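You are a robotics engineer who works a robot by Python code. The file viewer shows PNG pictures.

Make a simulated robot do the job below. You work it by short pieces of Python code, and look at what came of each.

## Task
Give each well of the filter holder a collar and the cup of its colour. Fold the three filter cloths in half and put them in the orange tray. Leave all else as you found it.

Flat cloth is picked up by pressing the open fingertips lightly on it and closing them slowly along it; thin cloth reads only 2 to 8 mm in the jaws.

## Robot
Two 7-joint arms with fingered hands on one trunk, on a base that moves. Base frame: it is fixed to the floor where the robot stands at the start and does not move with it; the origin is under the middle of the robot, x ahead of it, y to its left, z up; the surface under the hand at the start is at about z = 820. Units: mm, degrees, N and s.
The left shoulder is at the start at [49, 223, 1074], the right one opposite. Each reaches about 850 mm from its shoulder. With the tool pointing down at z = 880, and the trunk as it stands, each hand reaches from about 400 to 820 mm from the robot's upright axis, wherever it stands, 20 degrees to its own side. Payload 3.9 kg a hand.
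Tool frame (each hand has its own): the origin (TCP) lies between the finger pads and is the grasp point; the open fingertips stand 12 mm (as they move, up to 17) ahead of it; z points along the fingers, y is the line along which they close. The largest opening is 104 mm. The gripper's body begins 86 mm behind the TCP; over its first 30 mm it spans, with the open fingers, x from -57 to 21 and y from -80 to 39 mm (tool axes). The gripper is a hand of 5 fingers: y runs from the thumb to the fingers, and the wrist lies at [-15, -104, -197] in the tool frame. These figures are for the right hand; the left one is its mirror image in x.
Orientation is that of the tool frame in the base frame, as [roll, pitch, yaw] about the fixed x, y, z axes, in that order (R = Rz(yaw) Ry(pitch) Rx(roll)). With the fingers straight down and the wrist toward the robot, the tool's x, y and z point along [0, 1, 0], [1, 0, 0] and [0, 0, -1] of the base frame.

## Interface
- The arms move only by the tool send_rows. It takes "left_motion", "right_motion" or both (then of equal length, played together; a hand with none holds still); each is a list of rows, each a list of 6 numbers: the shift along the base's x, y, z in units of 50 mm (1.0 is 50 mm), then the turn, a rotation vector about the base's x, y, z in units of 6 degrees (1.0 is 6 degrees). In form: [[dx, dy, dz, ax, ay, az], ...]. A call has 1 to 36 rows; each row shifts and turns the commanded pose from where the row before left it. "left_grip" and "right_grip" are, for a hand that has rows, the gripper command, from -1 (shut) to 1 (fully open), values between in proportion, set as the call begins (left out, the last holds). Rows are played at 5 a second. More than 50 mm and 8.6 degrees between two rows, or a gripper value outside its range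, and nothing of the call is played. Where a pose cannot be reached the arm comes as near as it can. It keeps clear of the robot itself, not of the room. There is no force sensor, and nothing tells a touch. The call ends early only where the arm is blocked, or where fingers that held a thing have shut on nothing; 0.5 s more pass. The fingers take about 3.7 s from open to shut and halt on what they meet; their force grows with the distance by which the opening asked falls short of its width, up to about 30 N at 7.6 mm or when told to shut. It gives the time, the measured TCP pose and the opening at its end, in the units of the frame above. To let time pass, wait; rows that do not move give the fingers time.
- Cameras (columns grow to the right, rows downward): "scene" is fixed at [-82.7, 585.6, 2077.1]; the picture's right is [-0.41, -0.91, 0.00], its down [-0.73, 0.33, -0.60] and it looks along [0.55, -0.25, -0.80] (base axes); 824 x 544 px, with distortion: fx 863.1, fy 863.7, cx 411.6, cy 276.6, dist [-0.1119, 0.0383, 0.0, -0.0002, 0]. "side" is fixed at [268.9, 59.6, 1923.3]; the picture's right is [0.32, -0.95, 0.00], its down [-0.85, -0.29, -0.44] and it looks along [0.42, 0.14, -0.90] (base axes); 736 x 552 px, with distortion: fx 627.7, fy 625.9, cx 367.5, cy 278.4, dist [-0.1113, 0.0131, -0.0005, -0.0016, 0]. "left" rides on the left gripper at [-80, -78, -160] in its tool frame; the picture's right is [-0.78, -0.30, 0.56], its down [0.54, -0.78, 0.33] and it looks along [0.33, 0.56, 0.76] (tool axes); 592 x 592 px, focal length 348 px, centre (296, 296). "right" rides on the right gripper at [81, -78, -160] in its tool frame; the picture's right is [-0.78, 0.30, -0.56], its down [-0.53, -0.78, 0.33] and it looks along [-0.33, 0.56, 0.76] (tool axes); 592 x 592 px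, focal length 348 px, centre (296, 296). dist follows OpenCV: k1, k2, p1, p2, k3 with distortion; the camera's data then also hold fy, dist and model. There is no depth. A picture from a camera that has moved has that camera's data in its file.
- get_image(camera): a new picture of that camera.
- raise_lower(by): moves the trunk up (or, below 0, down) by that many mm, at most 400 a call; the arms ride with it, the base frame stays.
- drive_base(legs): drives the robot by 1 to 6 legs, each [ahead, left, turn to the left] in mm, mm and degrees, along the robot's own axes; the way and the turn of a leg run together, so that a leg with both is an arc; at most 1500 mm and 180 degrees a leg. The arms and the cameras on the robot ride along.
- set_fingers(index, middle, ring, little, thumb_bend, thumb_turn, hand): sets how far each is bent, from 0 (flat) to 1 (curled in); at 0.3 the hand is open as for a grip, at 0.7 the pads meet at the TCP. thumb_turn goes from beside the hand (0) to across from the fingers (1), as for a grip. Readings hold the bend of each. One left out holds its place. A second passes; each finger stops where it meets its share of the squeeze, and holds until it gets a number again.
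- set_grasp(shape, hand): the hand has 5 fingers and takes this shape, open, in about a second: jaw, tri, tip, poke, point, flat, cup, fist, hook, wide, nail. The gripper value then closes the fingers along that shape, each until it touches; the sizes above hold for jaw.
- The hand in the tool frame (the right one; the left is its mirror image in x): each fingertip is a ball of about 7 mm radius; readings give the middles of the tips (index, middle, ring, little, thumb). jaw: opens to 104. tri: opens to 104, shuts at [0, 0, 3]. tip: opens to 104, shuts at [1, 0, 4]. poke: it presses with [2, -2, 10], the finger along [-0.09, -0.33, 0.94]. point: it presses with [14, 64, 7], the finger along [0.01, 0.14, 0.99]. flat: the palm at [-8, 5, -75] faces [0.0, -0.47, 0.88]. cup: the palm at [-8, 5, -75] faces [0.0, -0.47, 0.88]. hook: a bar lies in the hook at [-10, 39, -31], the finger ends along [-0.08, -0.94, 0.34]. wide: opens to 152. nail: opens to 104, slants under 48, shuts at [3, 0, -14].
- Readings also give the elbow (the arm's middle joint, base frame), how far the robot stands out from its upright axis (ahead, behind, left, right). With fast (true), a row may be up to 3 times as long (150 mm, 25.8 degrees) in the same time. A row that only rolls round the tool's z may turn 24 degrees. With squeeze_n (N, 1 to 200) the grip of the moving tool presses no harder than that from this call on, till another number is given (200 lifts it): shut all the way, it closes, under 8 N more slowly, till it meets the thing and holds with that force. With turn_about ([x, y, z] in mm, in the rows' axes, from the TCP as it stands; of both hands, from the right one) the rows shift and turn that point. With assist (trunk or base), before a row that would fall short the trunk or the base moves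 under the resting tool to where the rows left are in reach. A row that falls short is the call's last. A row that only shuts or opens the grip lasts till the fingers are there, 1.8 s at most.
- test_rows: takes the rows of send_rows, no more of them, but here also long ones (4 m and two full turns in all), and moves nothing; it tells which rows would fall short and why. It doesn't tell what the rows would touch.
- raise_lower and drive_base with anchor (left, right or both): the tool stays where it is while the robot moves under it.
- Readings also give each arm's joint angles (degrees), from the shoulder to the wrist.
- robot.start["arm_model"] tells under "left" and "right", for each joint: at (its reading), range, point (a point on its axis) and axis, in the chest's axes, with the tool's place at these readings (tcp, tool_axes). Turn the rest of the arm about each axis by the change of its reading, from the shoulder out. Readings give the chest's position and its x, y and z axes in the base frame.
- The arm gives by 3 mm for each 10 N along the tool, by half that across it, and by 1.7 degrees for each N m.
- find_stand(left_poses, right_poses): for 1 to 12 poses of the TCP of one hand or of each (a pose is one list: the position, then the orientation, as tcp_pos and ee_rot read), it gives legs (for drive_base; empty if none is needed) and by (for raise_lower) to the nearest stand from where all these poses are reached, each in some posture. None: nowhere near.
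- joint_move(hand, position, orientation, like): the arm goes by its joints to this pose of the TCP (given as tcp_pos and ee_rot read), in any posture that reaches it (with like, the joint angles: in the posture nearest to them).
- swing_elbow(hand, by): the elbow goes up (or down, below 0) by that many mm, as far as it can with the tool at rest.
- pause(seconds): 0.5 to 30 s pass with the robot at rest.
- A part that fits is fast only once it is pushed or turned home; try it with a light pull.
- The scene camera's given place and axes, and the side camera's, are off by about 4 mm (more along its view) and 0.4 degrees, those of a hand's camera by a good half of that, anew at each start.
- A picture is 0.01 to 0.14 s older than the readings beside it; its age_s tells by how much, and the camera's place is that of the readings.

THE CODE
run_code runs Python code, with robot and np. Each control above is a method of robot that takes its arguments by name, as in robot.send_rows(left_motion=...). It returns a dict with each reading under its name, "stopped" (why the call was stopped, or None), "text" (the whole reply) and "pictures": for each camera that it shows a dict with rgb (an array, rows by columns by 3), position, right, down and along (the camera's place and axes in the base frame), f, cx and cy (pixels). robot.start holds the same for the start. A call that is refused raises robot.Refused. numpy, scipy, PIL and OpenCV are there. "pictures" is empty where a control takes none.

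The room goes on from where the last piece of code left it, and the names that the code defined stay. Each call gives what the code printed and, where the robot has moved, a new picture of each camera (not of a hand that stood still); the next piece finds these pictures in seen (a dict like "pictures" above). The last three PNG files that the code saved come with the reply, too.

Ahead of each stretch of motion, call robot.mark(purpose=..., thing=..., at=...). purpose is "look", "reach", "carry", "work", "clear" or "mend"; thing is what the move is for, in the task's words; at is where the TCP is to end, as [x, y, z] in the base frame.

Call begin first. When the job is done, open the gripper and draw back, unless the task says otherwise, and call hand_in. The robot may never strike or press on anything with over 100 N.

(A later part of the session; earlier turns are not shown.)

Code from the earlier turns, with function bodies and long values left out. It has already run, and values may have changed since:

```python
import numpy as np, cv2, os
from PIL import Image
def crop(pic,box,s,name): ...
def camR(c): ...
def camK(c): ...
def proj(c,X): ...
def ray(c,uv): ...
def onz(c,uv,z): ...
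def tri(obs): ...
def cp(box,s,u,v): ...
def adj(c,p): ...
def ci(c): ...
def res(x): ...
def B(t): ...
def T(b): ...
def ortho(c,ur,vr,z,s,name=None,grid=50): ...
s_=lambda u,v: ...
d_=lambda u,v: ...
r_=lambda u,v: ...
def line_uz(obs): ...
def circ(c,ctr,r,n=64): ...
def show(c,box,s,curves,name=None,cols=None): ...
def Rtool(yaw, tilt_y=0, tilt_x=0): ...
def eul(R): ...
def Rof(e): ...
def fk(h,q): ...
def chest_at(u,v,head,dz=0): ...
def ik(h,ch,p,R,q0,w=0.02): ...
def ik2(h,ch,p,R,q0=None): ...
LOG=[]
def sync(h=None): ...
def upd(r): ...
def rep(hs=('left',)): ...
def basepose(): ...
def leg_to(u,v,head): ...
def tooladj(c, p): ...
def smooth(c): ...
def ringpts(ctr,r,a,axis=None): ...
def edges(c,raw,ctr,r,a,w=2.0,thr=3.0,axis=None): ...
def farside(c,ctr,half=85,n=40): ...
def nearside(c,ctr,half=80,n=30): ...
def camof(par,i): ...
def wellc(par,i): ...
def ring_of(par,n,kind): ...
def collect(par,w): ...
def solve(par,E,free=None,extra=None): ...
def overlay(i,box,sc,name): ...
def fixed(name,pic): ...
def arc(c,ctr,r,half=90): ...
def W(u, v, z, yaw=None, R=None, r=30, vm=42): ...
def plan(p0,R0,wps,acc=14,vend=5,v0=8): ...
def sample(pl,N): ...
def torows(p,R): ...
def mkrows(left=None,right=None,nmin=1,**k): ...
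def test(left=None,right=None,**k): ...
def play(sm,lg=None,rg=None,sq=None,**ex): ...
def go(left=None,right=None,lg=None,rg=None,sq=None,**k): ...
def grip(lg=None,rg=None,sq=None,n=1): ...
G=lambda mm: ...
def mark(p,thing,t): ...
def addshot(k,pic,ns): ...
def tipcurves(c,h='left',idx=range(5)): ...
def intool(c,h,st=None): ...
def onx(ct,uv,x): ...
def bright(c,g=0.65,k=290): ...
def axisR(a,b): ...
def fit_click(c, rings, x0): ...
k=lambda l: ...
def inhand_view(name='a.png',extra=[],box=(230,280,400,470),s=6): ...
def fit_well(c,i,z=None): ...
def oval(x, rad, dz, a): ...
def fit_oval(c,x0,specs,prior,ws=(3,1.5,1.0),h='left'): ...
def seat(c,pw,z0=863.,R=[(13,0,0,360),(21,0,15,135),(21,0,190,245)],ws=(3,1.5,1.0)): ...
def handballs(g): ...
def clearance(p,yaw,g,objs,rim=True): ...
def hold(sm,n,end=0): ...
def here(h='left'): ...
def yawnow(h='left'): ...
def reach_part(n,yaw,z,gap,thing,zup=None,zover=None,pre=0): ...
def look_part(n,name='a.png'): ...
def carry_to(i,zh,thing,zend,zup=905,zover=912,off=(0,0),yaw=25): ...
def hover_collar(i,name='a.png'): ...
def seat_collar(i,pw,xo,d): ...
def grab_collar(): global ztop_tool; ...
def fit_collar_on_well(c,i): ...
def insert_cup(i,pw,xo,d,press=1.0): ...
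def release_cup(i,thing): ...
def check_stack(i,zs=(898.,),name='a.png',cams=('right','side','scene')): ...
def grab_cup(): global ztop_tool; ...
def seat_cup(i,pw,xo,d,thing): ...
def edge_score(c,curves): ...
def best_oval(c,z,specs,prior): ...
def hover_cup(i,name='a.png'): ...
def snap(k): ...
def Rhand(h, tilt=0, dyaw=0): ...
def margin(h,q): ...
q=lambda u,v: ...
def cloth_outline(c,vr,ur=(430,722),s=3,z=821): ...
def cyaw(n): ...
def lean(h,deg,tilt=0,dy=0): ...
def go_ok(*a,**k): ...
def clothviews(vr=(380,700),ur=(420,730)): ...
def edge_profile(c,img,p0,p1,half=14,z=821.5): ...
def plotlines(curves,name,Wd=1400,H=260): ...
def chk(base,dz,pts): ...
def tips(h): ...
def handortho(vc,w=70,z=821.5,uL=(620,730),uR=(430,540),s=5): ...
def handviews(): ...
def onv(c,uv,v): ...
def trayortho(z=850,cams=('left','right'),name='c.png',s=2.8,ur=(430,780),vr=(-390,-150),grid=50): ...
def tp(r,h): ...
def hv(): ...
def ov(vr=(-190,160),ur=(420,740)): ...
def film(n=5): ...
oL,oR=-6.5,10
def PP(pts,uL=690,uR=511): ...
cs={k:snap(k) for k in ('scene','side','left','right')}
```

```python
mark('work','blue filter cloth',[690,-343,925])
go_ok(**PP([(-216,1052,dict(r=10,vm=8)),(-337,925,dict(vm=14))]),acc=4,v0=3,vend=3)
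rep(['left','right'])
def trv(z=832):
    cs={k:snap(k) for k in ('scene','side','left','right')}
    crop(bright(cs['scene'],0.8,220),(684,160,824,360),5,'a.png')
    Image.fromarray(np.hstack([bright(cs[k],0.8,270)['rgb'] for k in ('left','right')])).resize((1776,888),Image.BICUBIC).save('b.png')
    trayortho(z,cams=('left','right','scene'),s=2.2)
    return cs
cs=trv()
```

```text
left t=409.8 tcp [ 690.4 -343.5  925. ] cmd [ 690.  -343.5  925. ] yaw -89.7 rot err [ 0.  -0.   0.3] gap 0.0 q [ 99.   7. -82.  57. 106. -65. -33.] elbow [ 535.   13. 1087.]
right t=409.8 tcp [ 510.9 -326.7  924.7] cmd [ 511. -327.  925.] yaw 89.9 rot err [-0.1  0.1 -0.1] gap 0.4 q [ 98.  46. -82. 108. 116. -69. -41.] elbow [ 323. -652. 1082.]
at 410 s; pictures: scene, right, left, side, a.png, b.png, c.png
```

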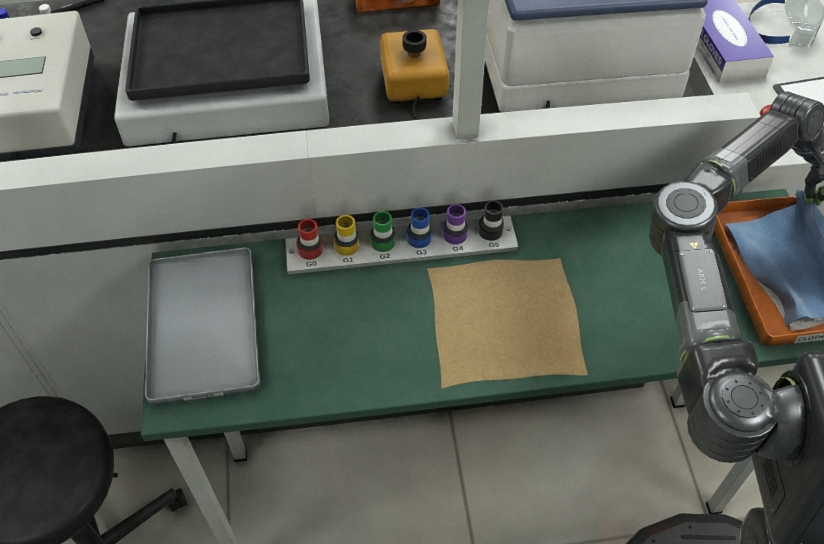

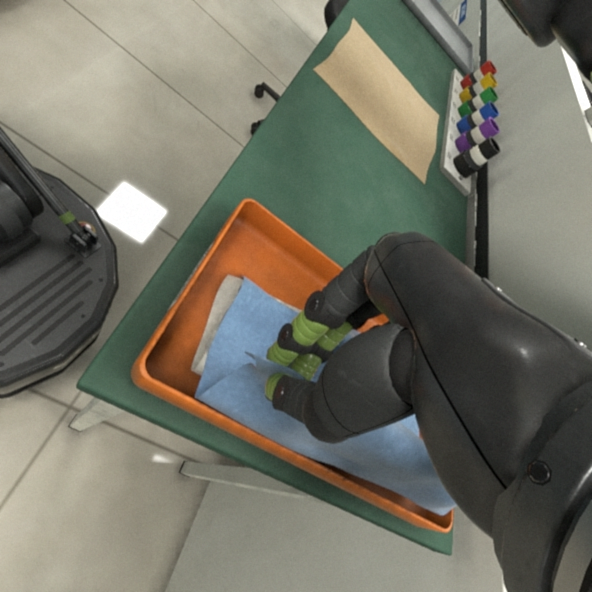

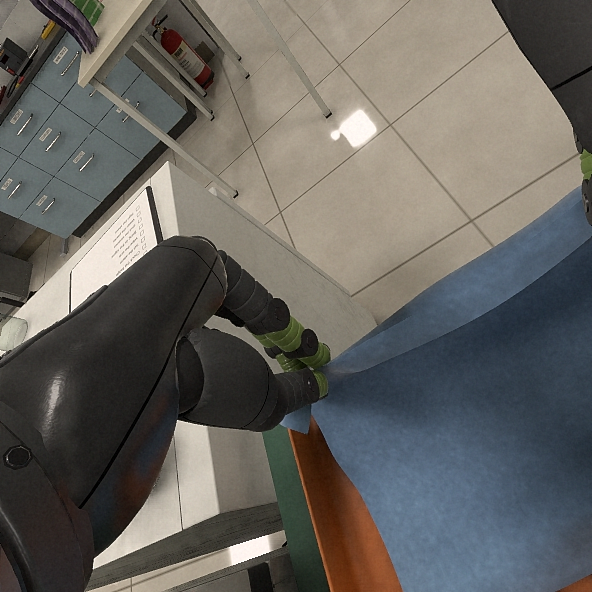

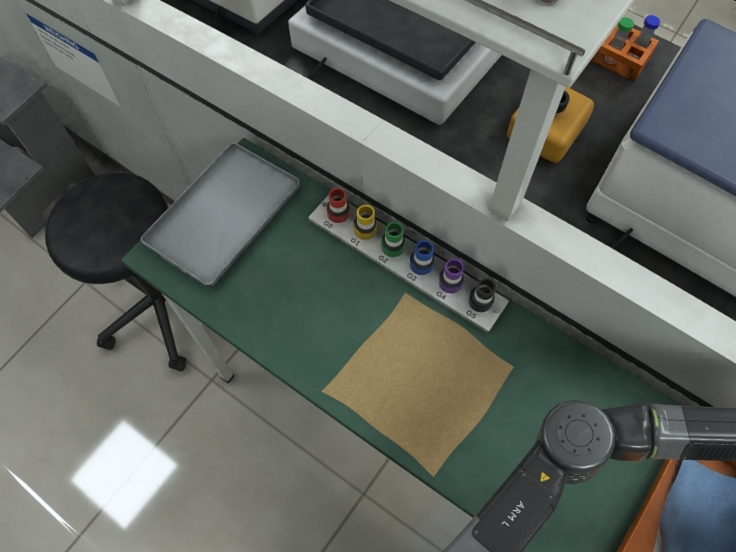

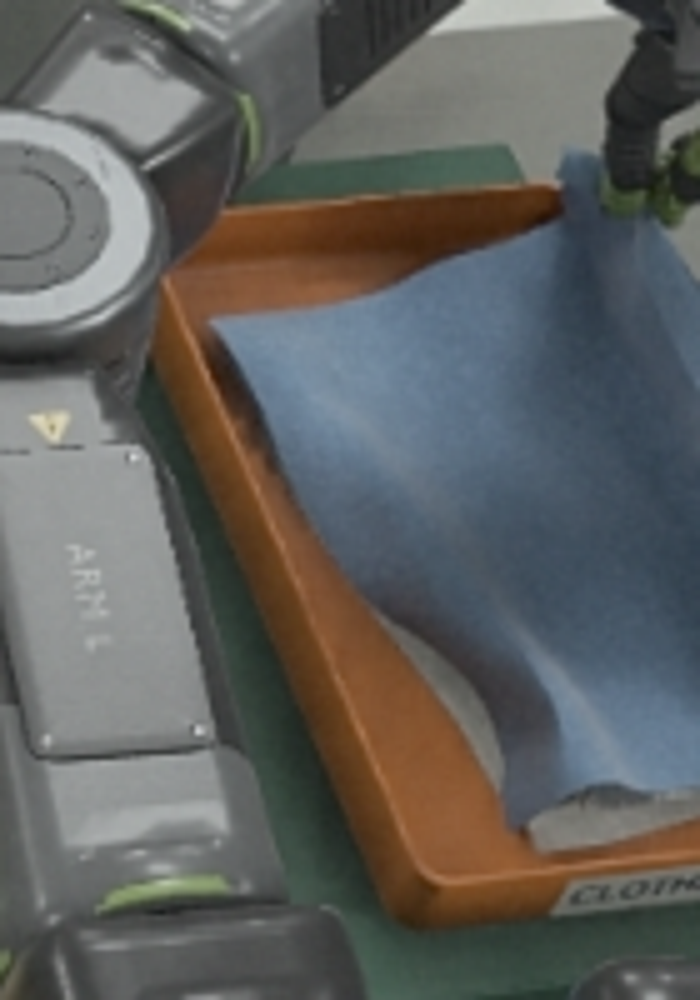

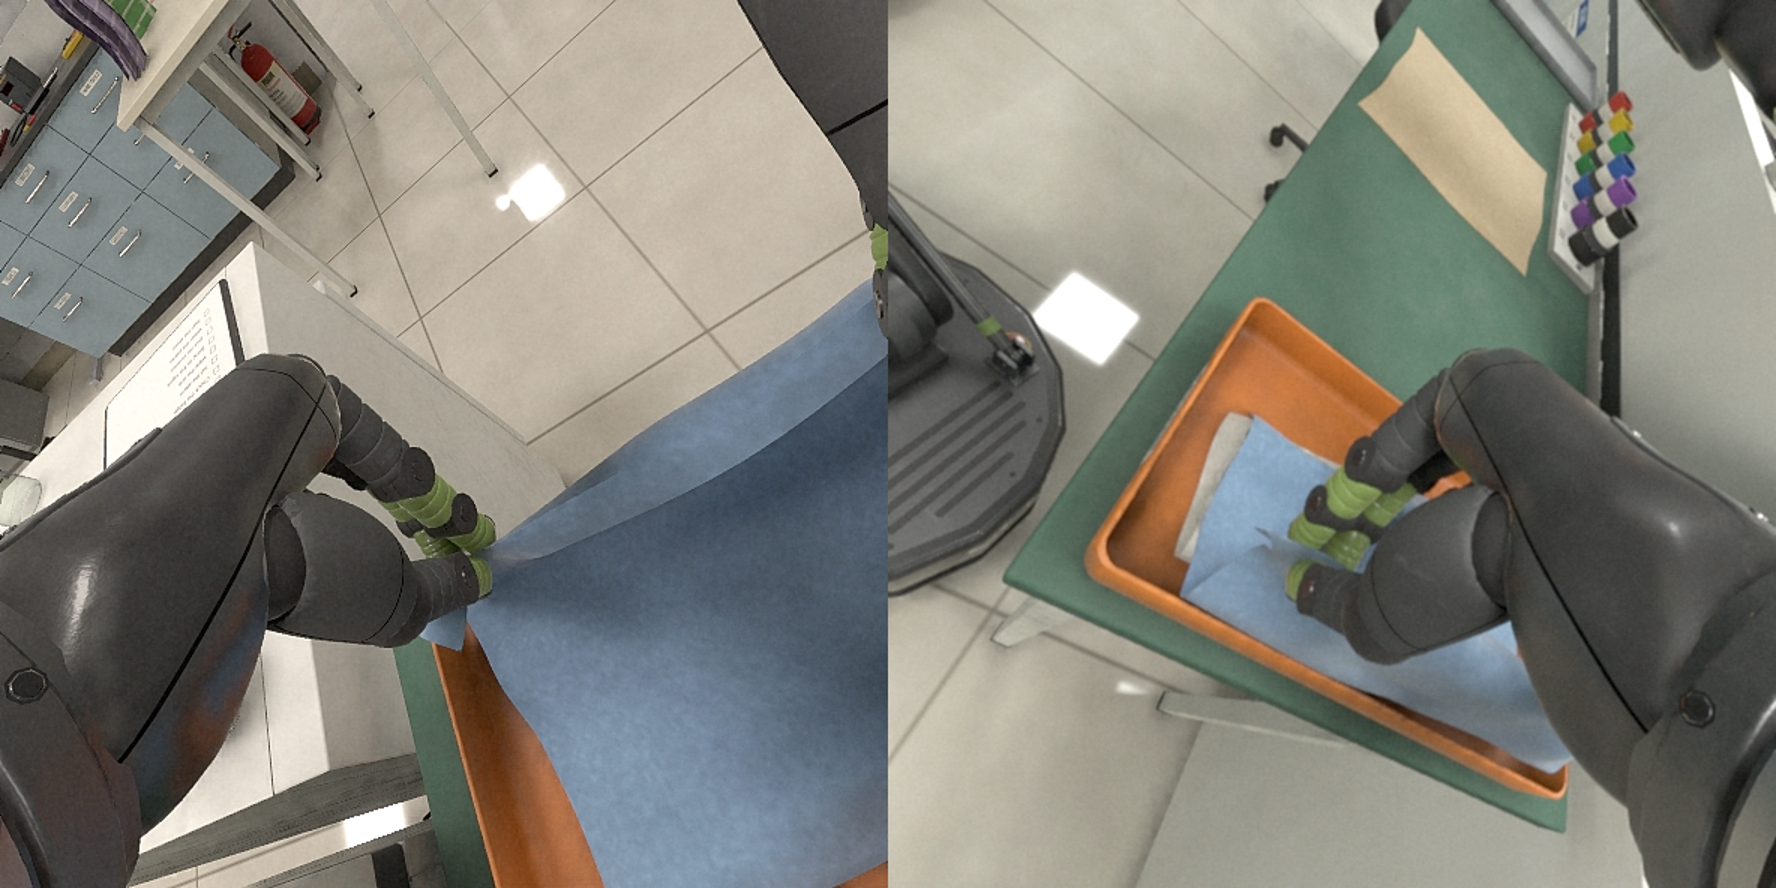

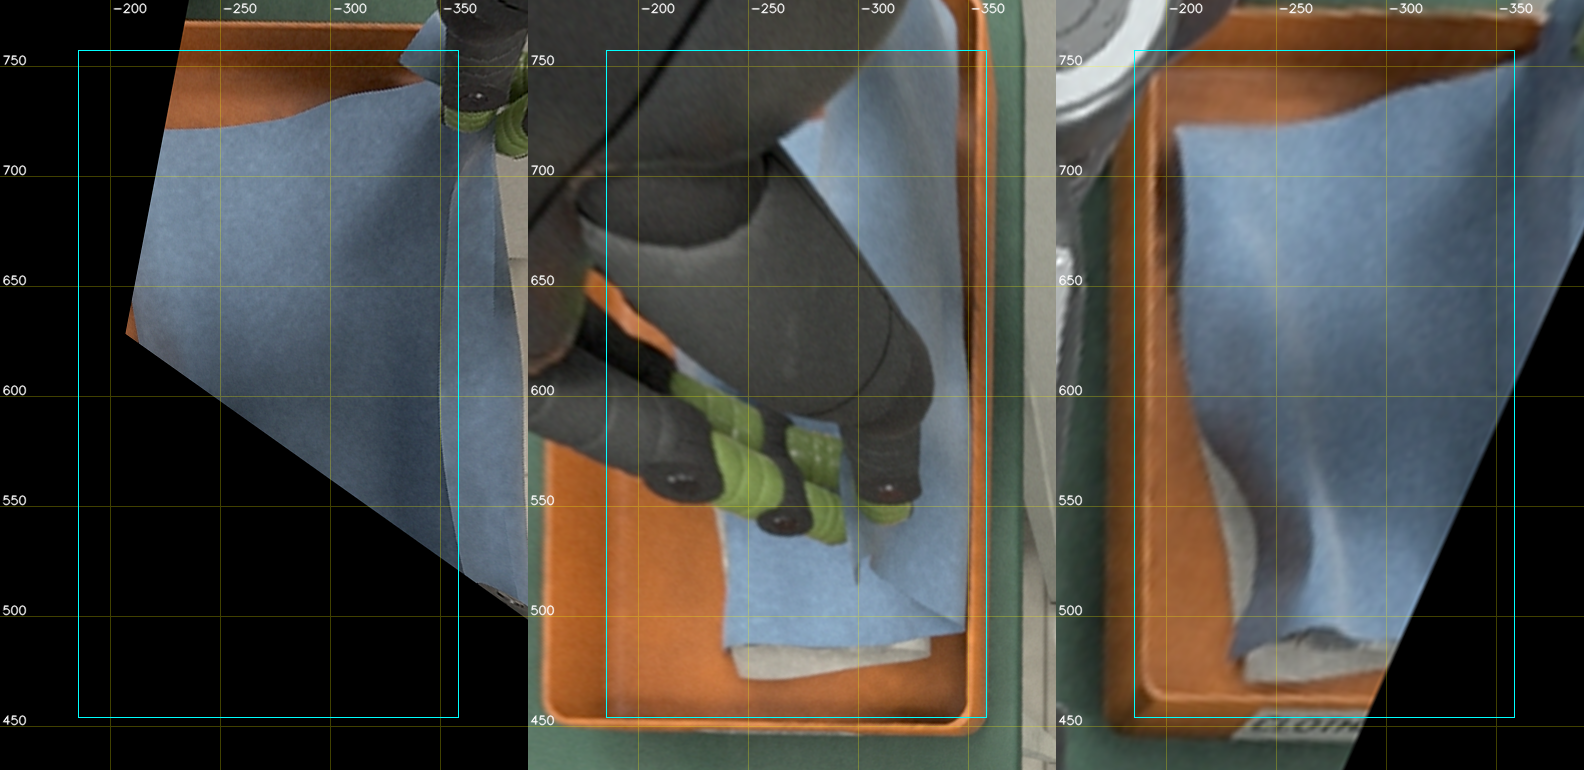

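```python
def P2(pts,uL=690,uR=511):
    return dict(left=[W(uL,a+oL,z,**k) for a,b,z,k in pts],right=[W(uR,b+oR,z,**k) for a,b,z,k in pts])
mark('work','blue filter cloth',[690,-236,868])
go_ok(**P2([(-300,-312,911,dict(r=15,vm=10)),(-262,-282,894,dict(r=15,vm=10)),(-232,-258,870,dict(vm=8))]),acc=3,v0=3,vend=3)
rep(['left','right']);print(tips('left'),tips('right'))
cs=trv(836)
```

```text
left t=413.9 tcp [ 689.9 -238.1  870.3] cmd [ 690.  -238.5  870. ] yaw -89.7 rot err [-0.1  0.   0.3] gap 0.0 q [ 93.  26. -83.  74. 105. -62. -35.] elbow [ 529.  116. 1052.]
right t=413.9 tcp [ 511.  -248.2  870. ] cmd [ 511. -248.  870.] yaw 89.9 rot err [-0.2  0.2 -0.1] gap 0.4 q [ 94.  36. -87. 109. 106. -59. -32.] elbow [ 368. -611. 1062.]
[[ 679.8 -237.3  867.3]
 [ 696.7 -239.4  865.4]
 [ 688.7 -225.1  865.4]] [[ 504.5 -249.5  867.8]
 [ 519.1 -251.5  866.5]
 [ 511.5 -266.2  867.2]]
at 414 s; pictures: scene, right, left, side, a.png, b.png, c.png
```

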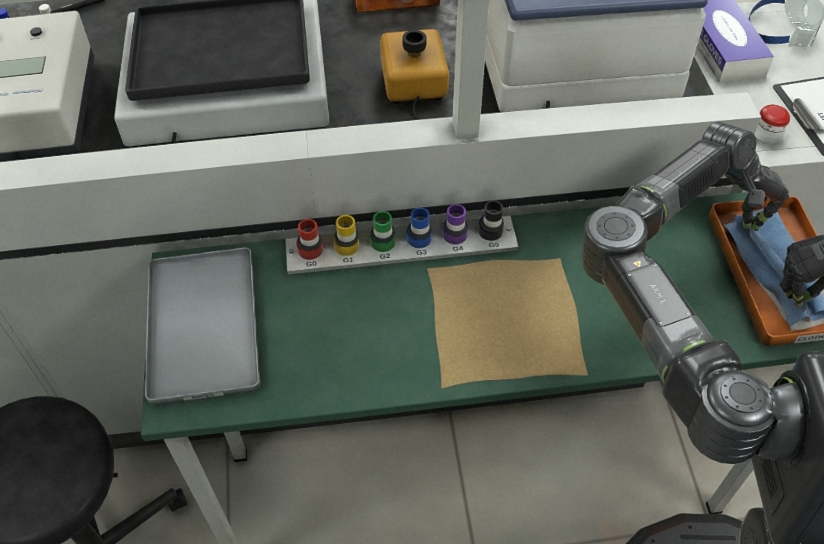

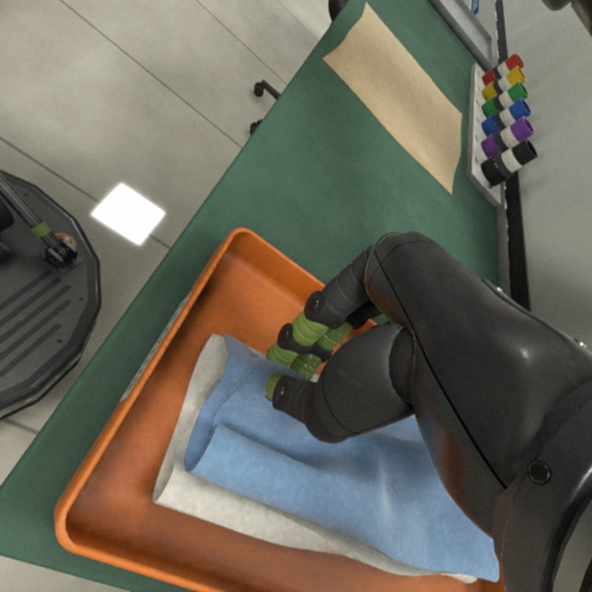

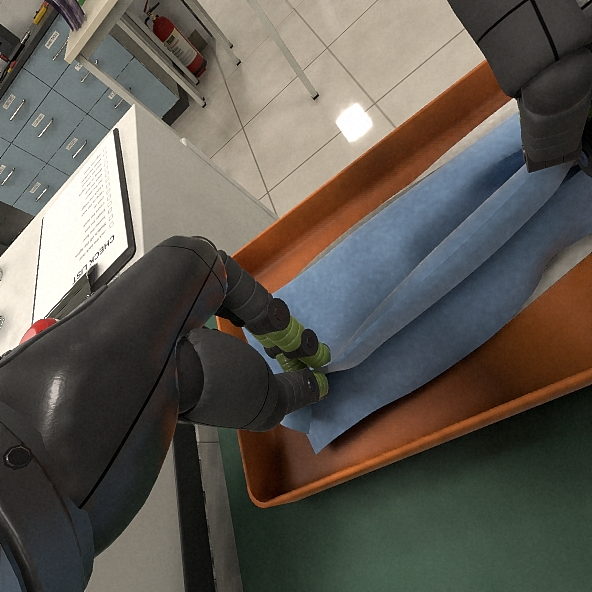

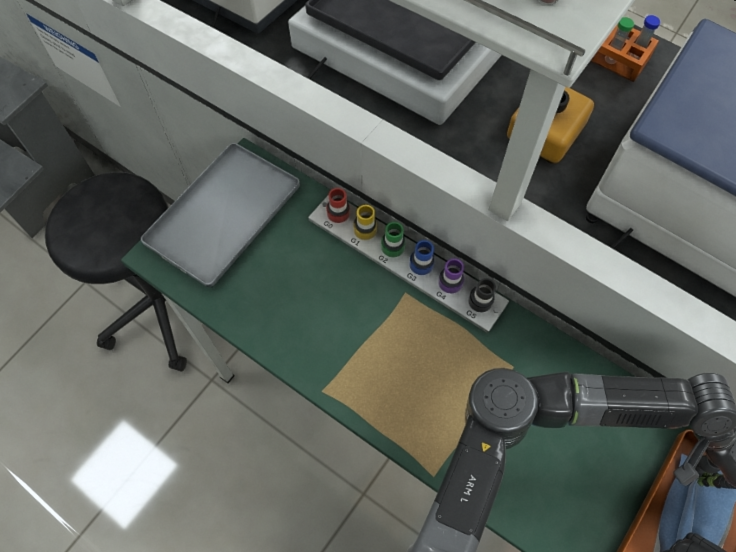

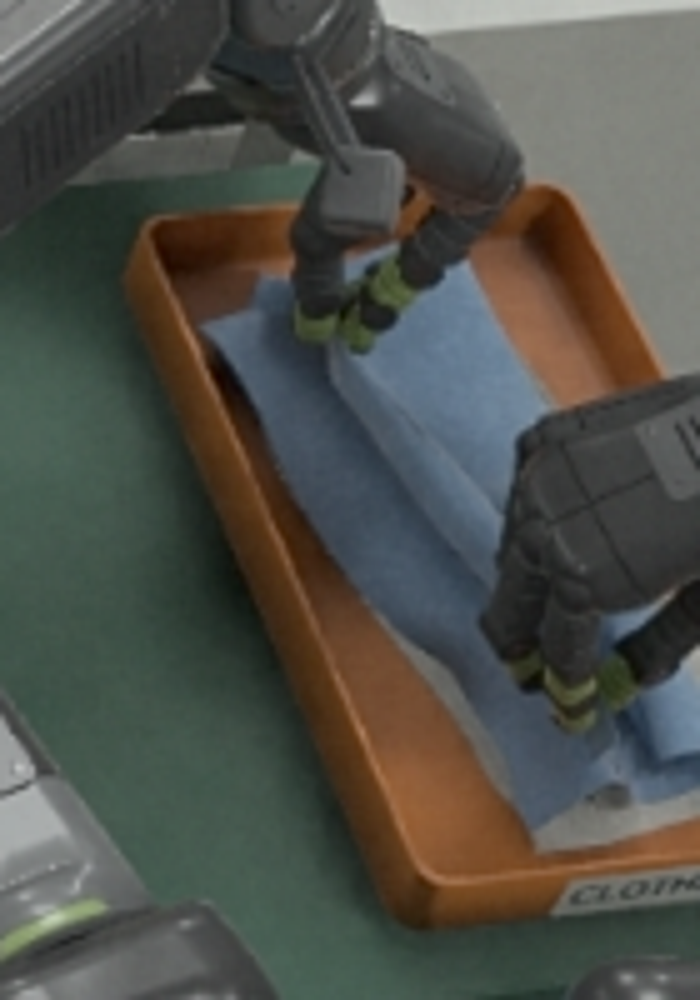

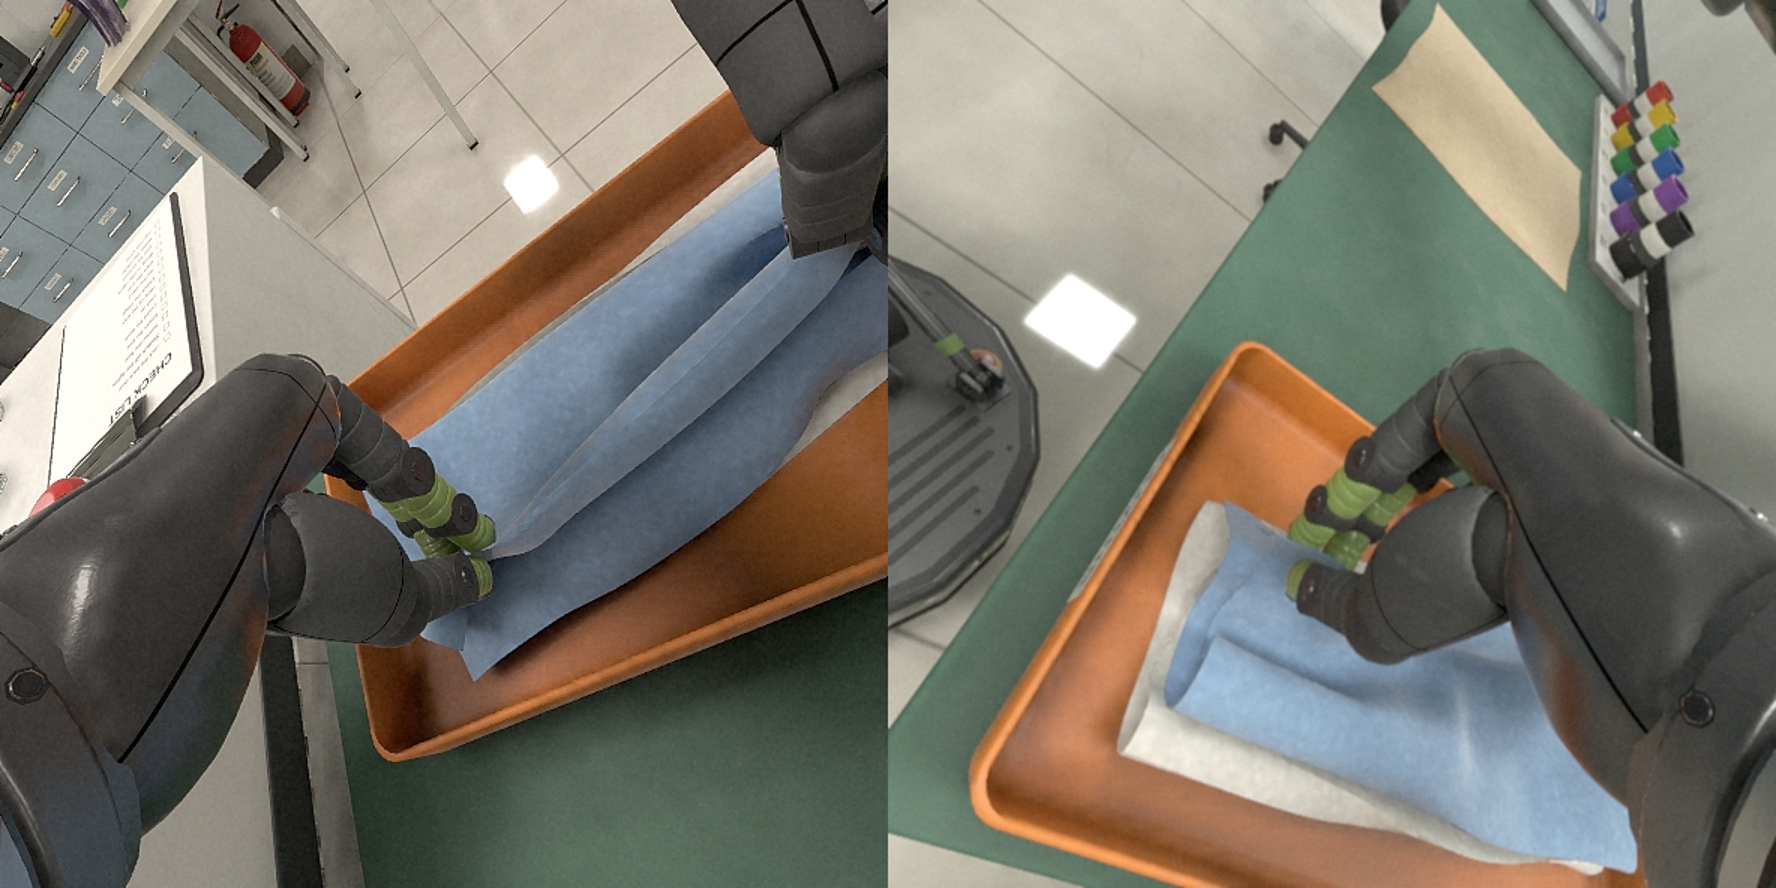

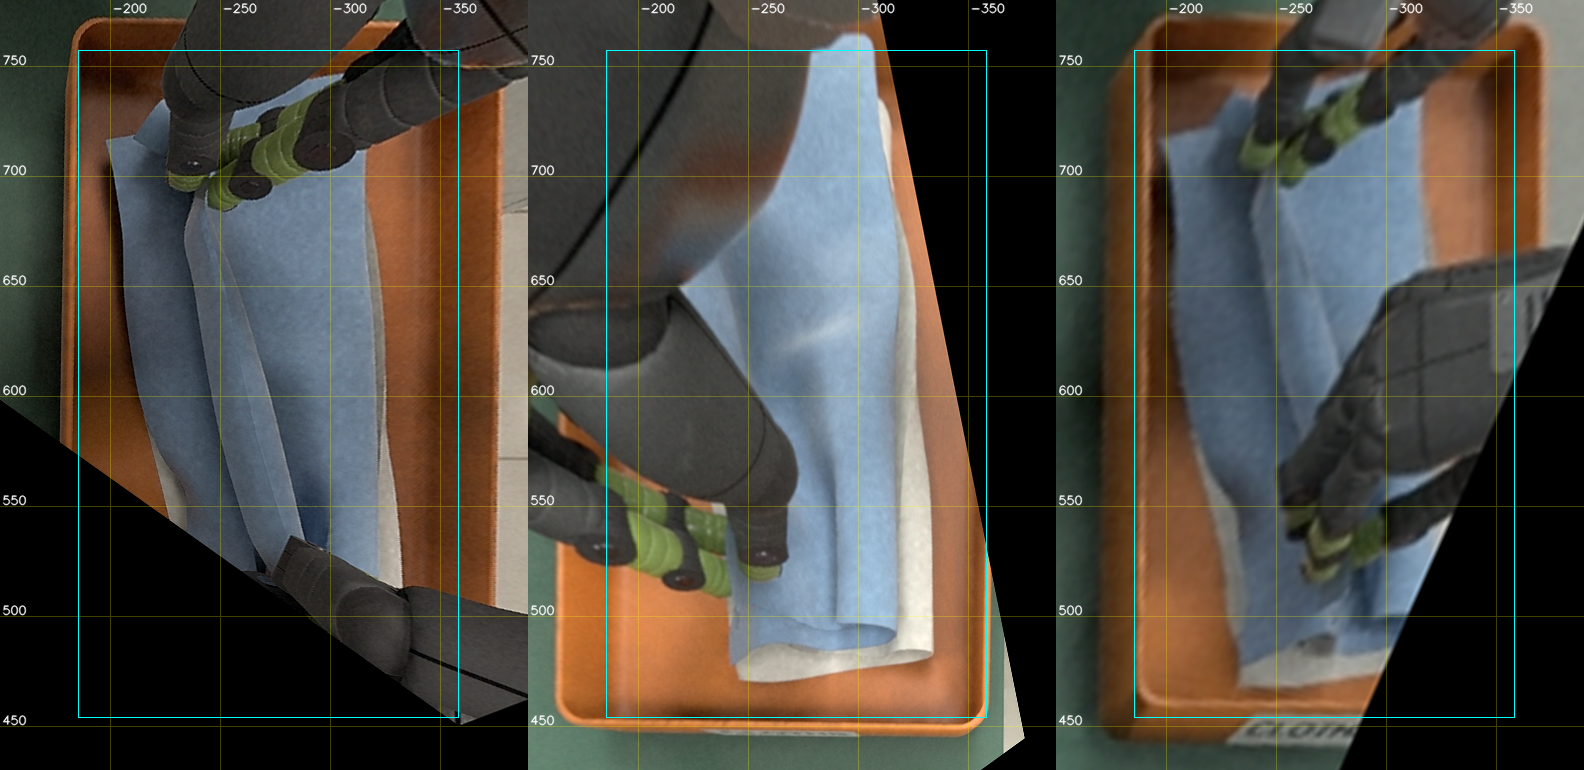

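```python
mark('work','blue filter cloth',[690,-228,852])
go_ok(**P2([(-217,-246,866,dict(r=4,vm=6)),(-222,-250,854,dict(vm=5))]),acc=3,v0=3,vend=2)
rep(['left','right']);print(tips('left'),tips('right'))
cs=trv(838)
```

```text
left t=415.4 tcp [ 690.3 -229.1  854.5] cmd [ 690.  -228.5  854. ] yaw -89.8 rot err [-0.1  0.   0.2] gap 0.0 q [ 91.  27. -83.  75. 104. -61. -36.] elbow [ 527.  123. 1043.]
right t=415.4 tcp [ 511.1 -240.2  854. ] cmd [ 511. -240.  854.] yaw 89.9 rot err [-0.2  0.2 -0.1] gap 0.4 q [ 93.  34. -88. 109. 104. -58. -31.] elbow [ 371. -606. 1053.]
[[ 680.2 -228.2  851.5]
 [ 697.1 -230.4  849.6]
 [ 689.2 -216.1  849.6]] [[ 504.5 -241.5  851.8]
 [ 519.1 -243.4  850.5]
 [ 511.5 -258.1  851.2]]
at 416 s; pictures: scene, right, left, side, a.png, b.png, c.png
```

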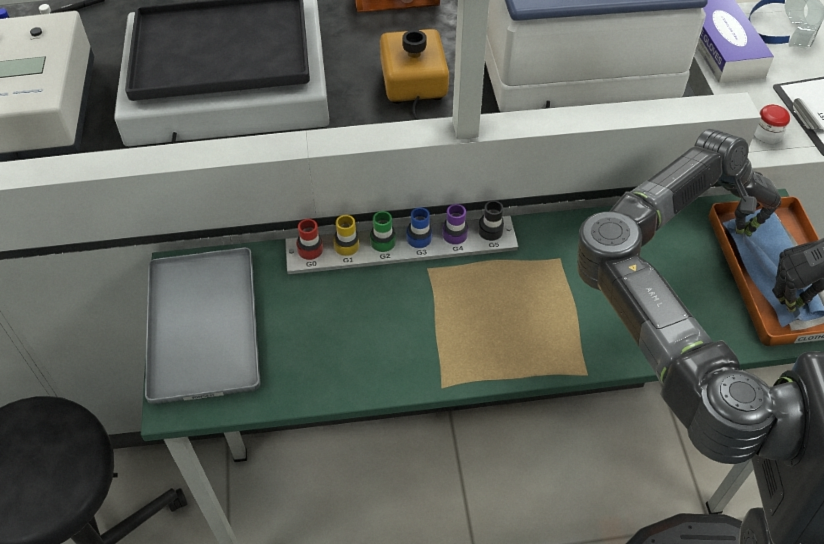

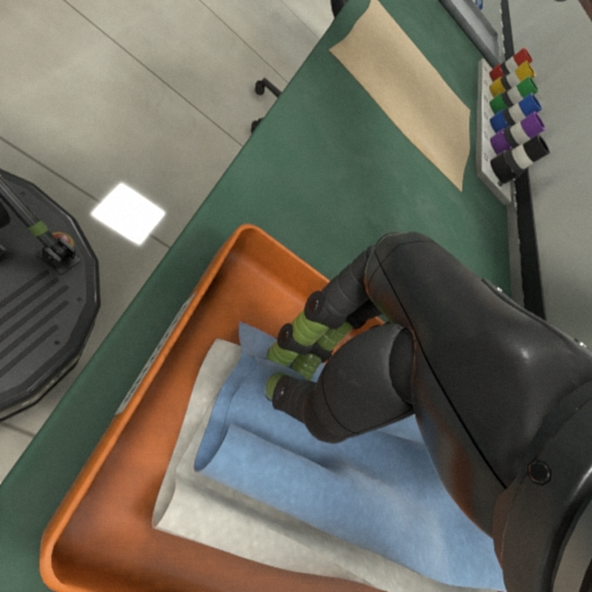

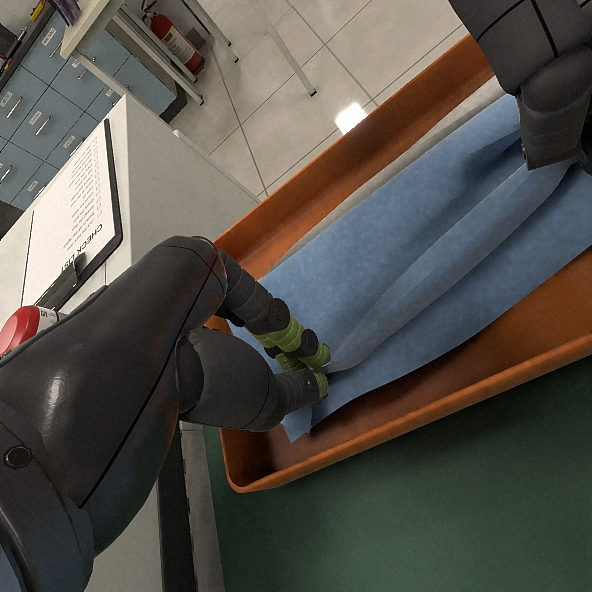

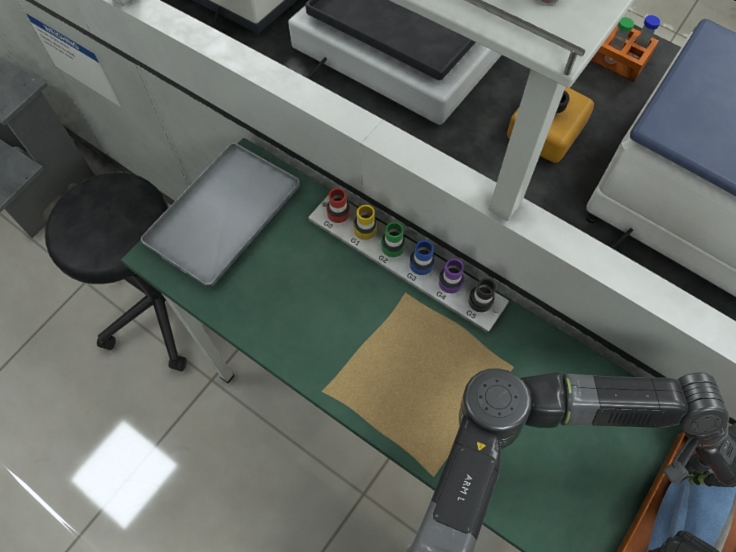

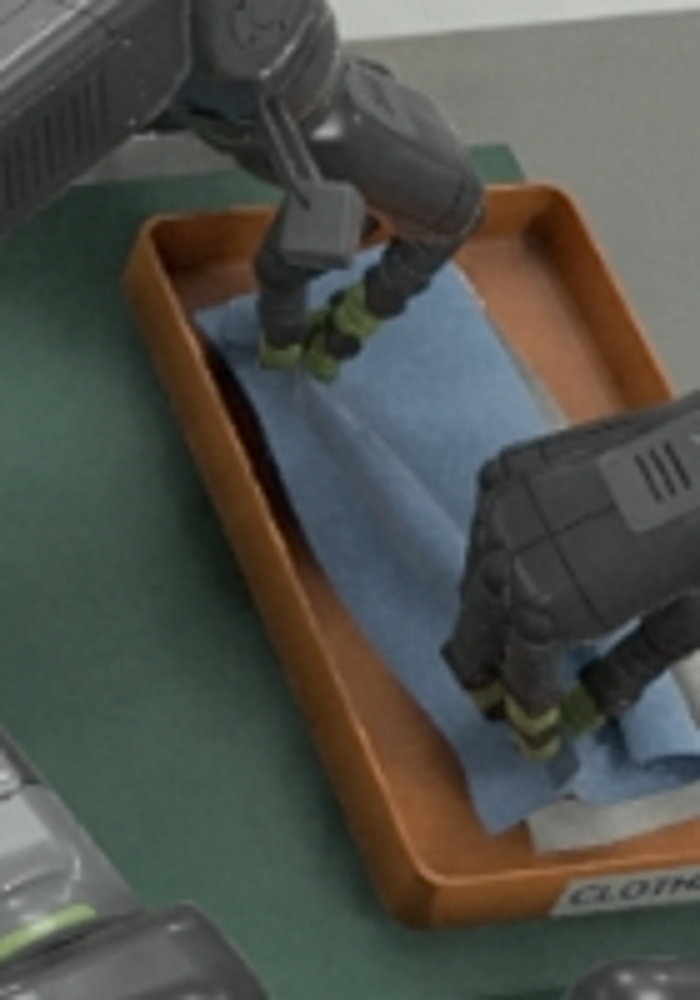

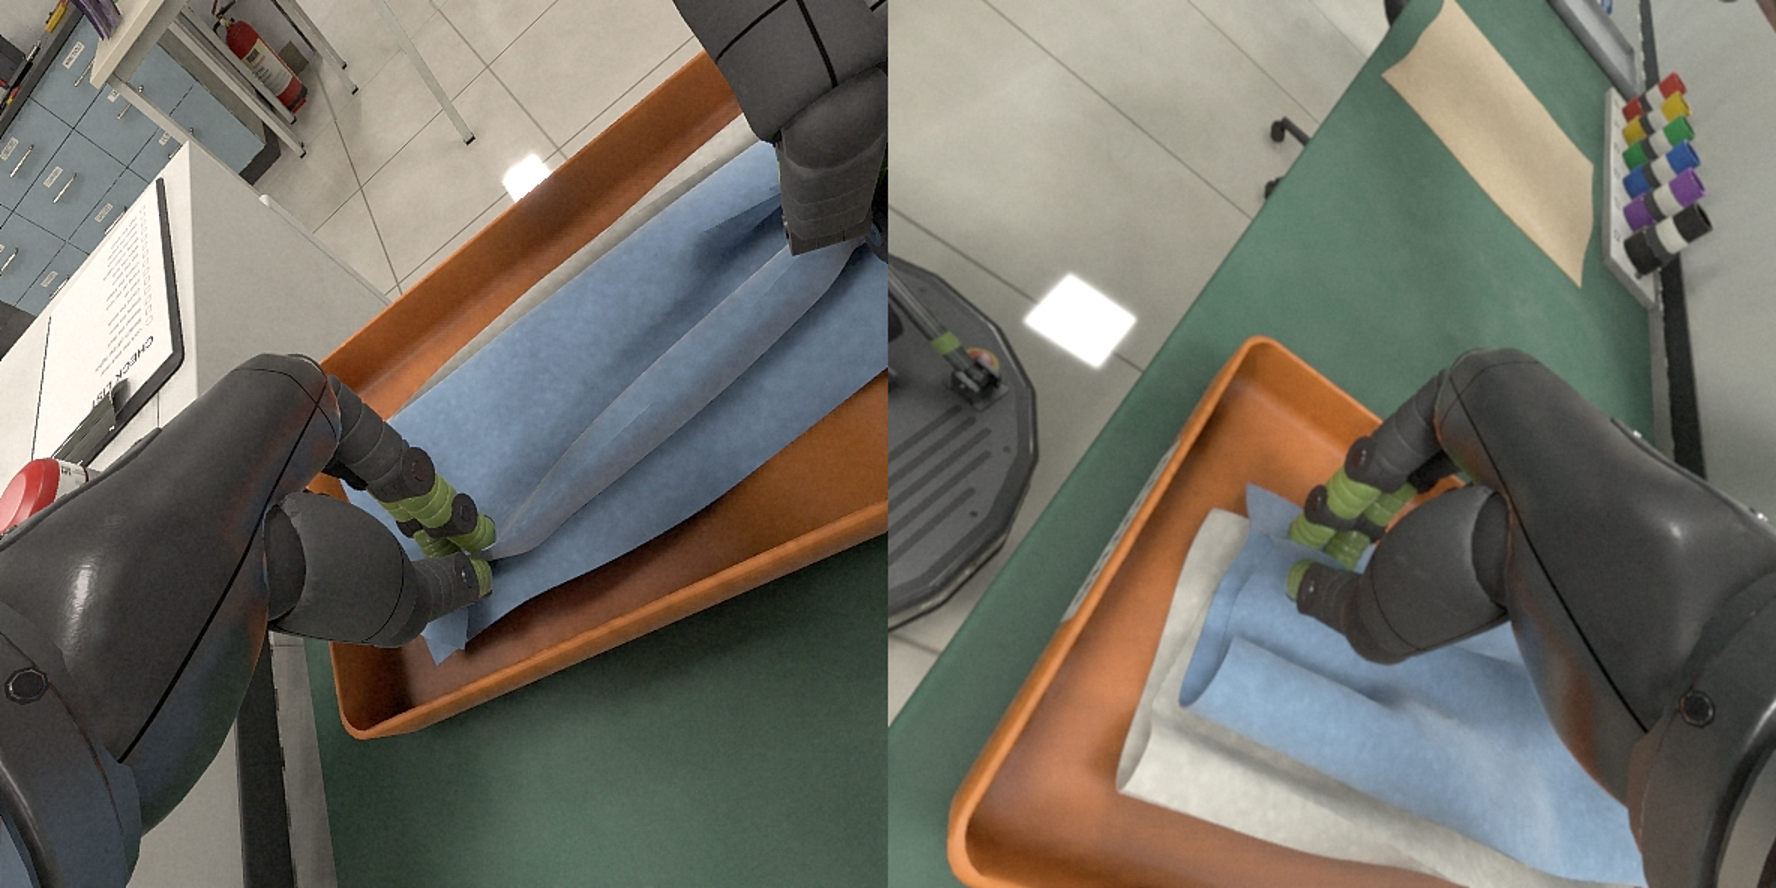

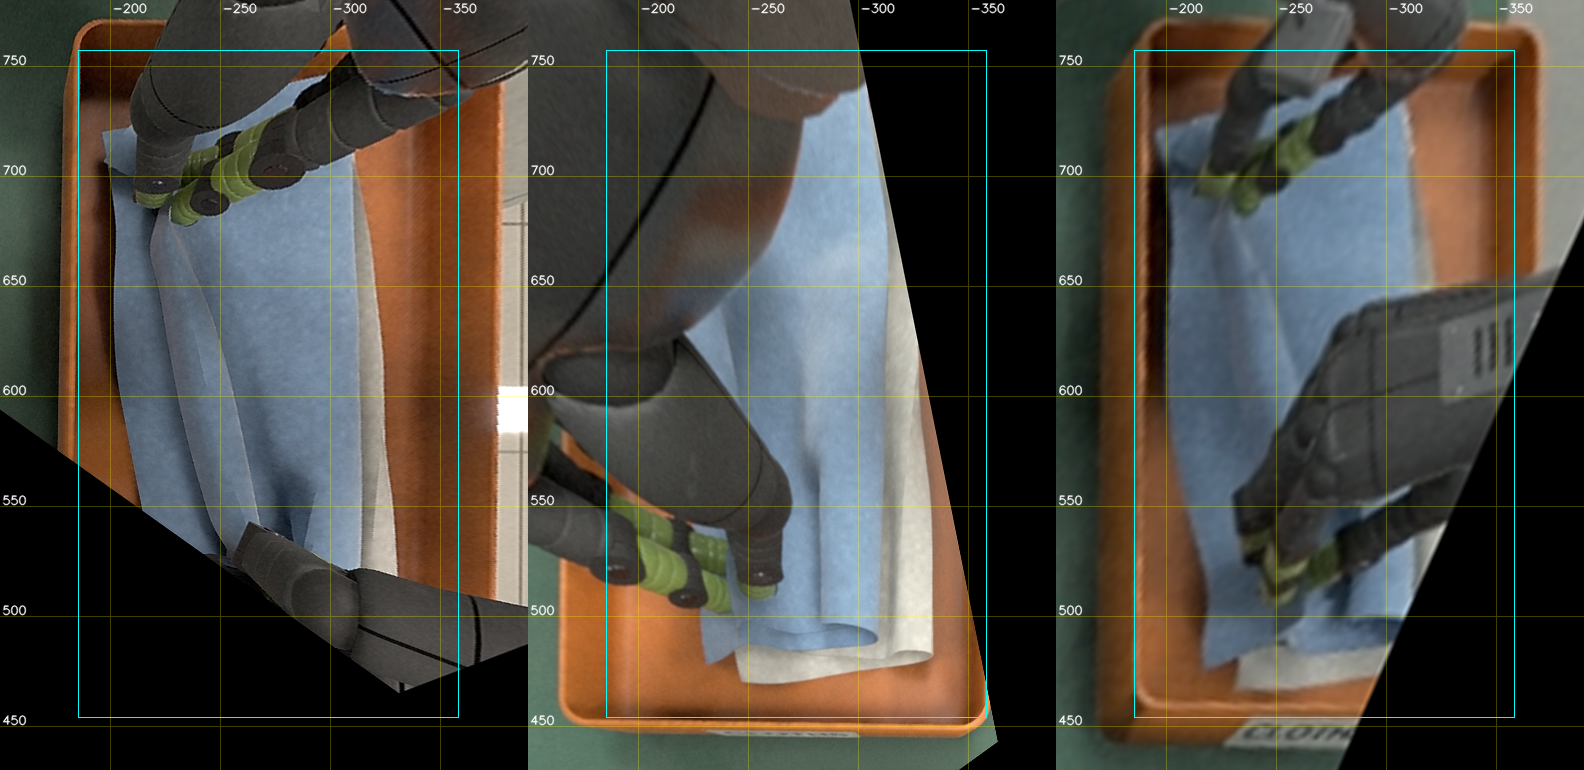

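```python
mark('clear','blue filter cloth',[690,-225,905])
grip(lg=G(30),rg=G(30),sq=13,n=1)
go_ok(**P2([(-220,-246,868,dict(r=5,vm=6)),(-214,-232,905,dict(vm=16))]),lg=G(39),rg=G(39),acc=5,v0=3)
rep(['left','right']);print(tips('left'),tips('right'))
cs=trv(840)
```

```text
left t=418.3 tcp [ 689.8 -220.9  905.2] cmd [ 690.  -220.5  905. ] yaw -89.7 rot err [-0.1  0.   0.3] gap 37.3 q [ 96.  28. -82.  76. 107. -65. -35.] elbow [ 527.  130. 1069.]
right t=418.3 tcp [ 510.8 -221.7  905.3] cmd [ 511. -222.  905.] yaw 89.9 rot err [-0.2  0.2 -0.1] gap 37.6 q [ 98.  32. -86. 108. 108. -61. -27.] elbow [ 383. -593. 1081.]
[[ 681.1 -247.1  901.5]
 [ 698.3 -245.8  901.4]
 [ 689.8 -193.7  902.3]] [[ 501.5 -195.4  901.1]
 [ 520.5 -196.3  901.7]
 [ 511.6 -248.5  902. ]]
at 418 s; pictures: scene, right, left, side, a.png, b.png, c.png
```

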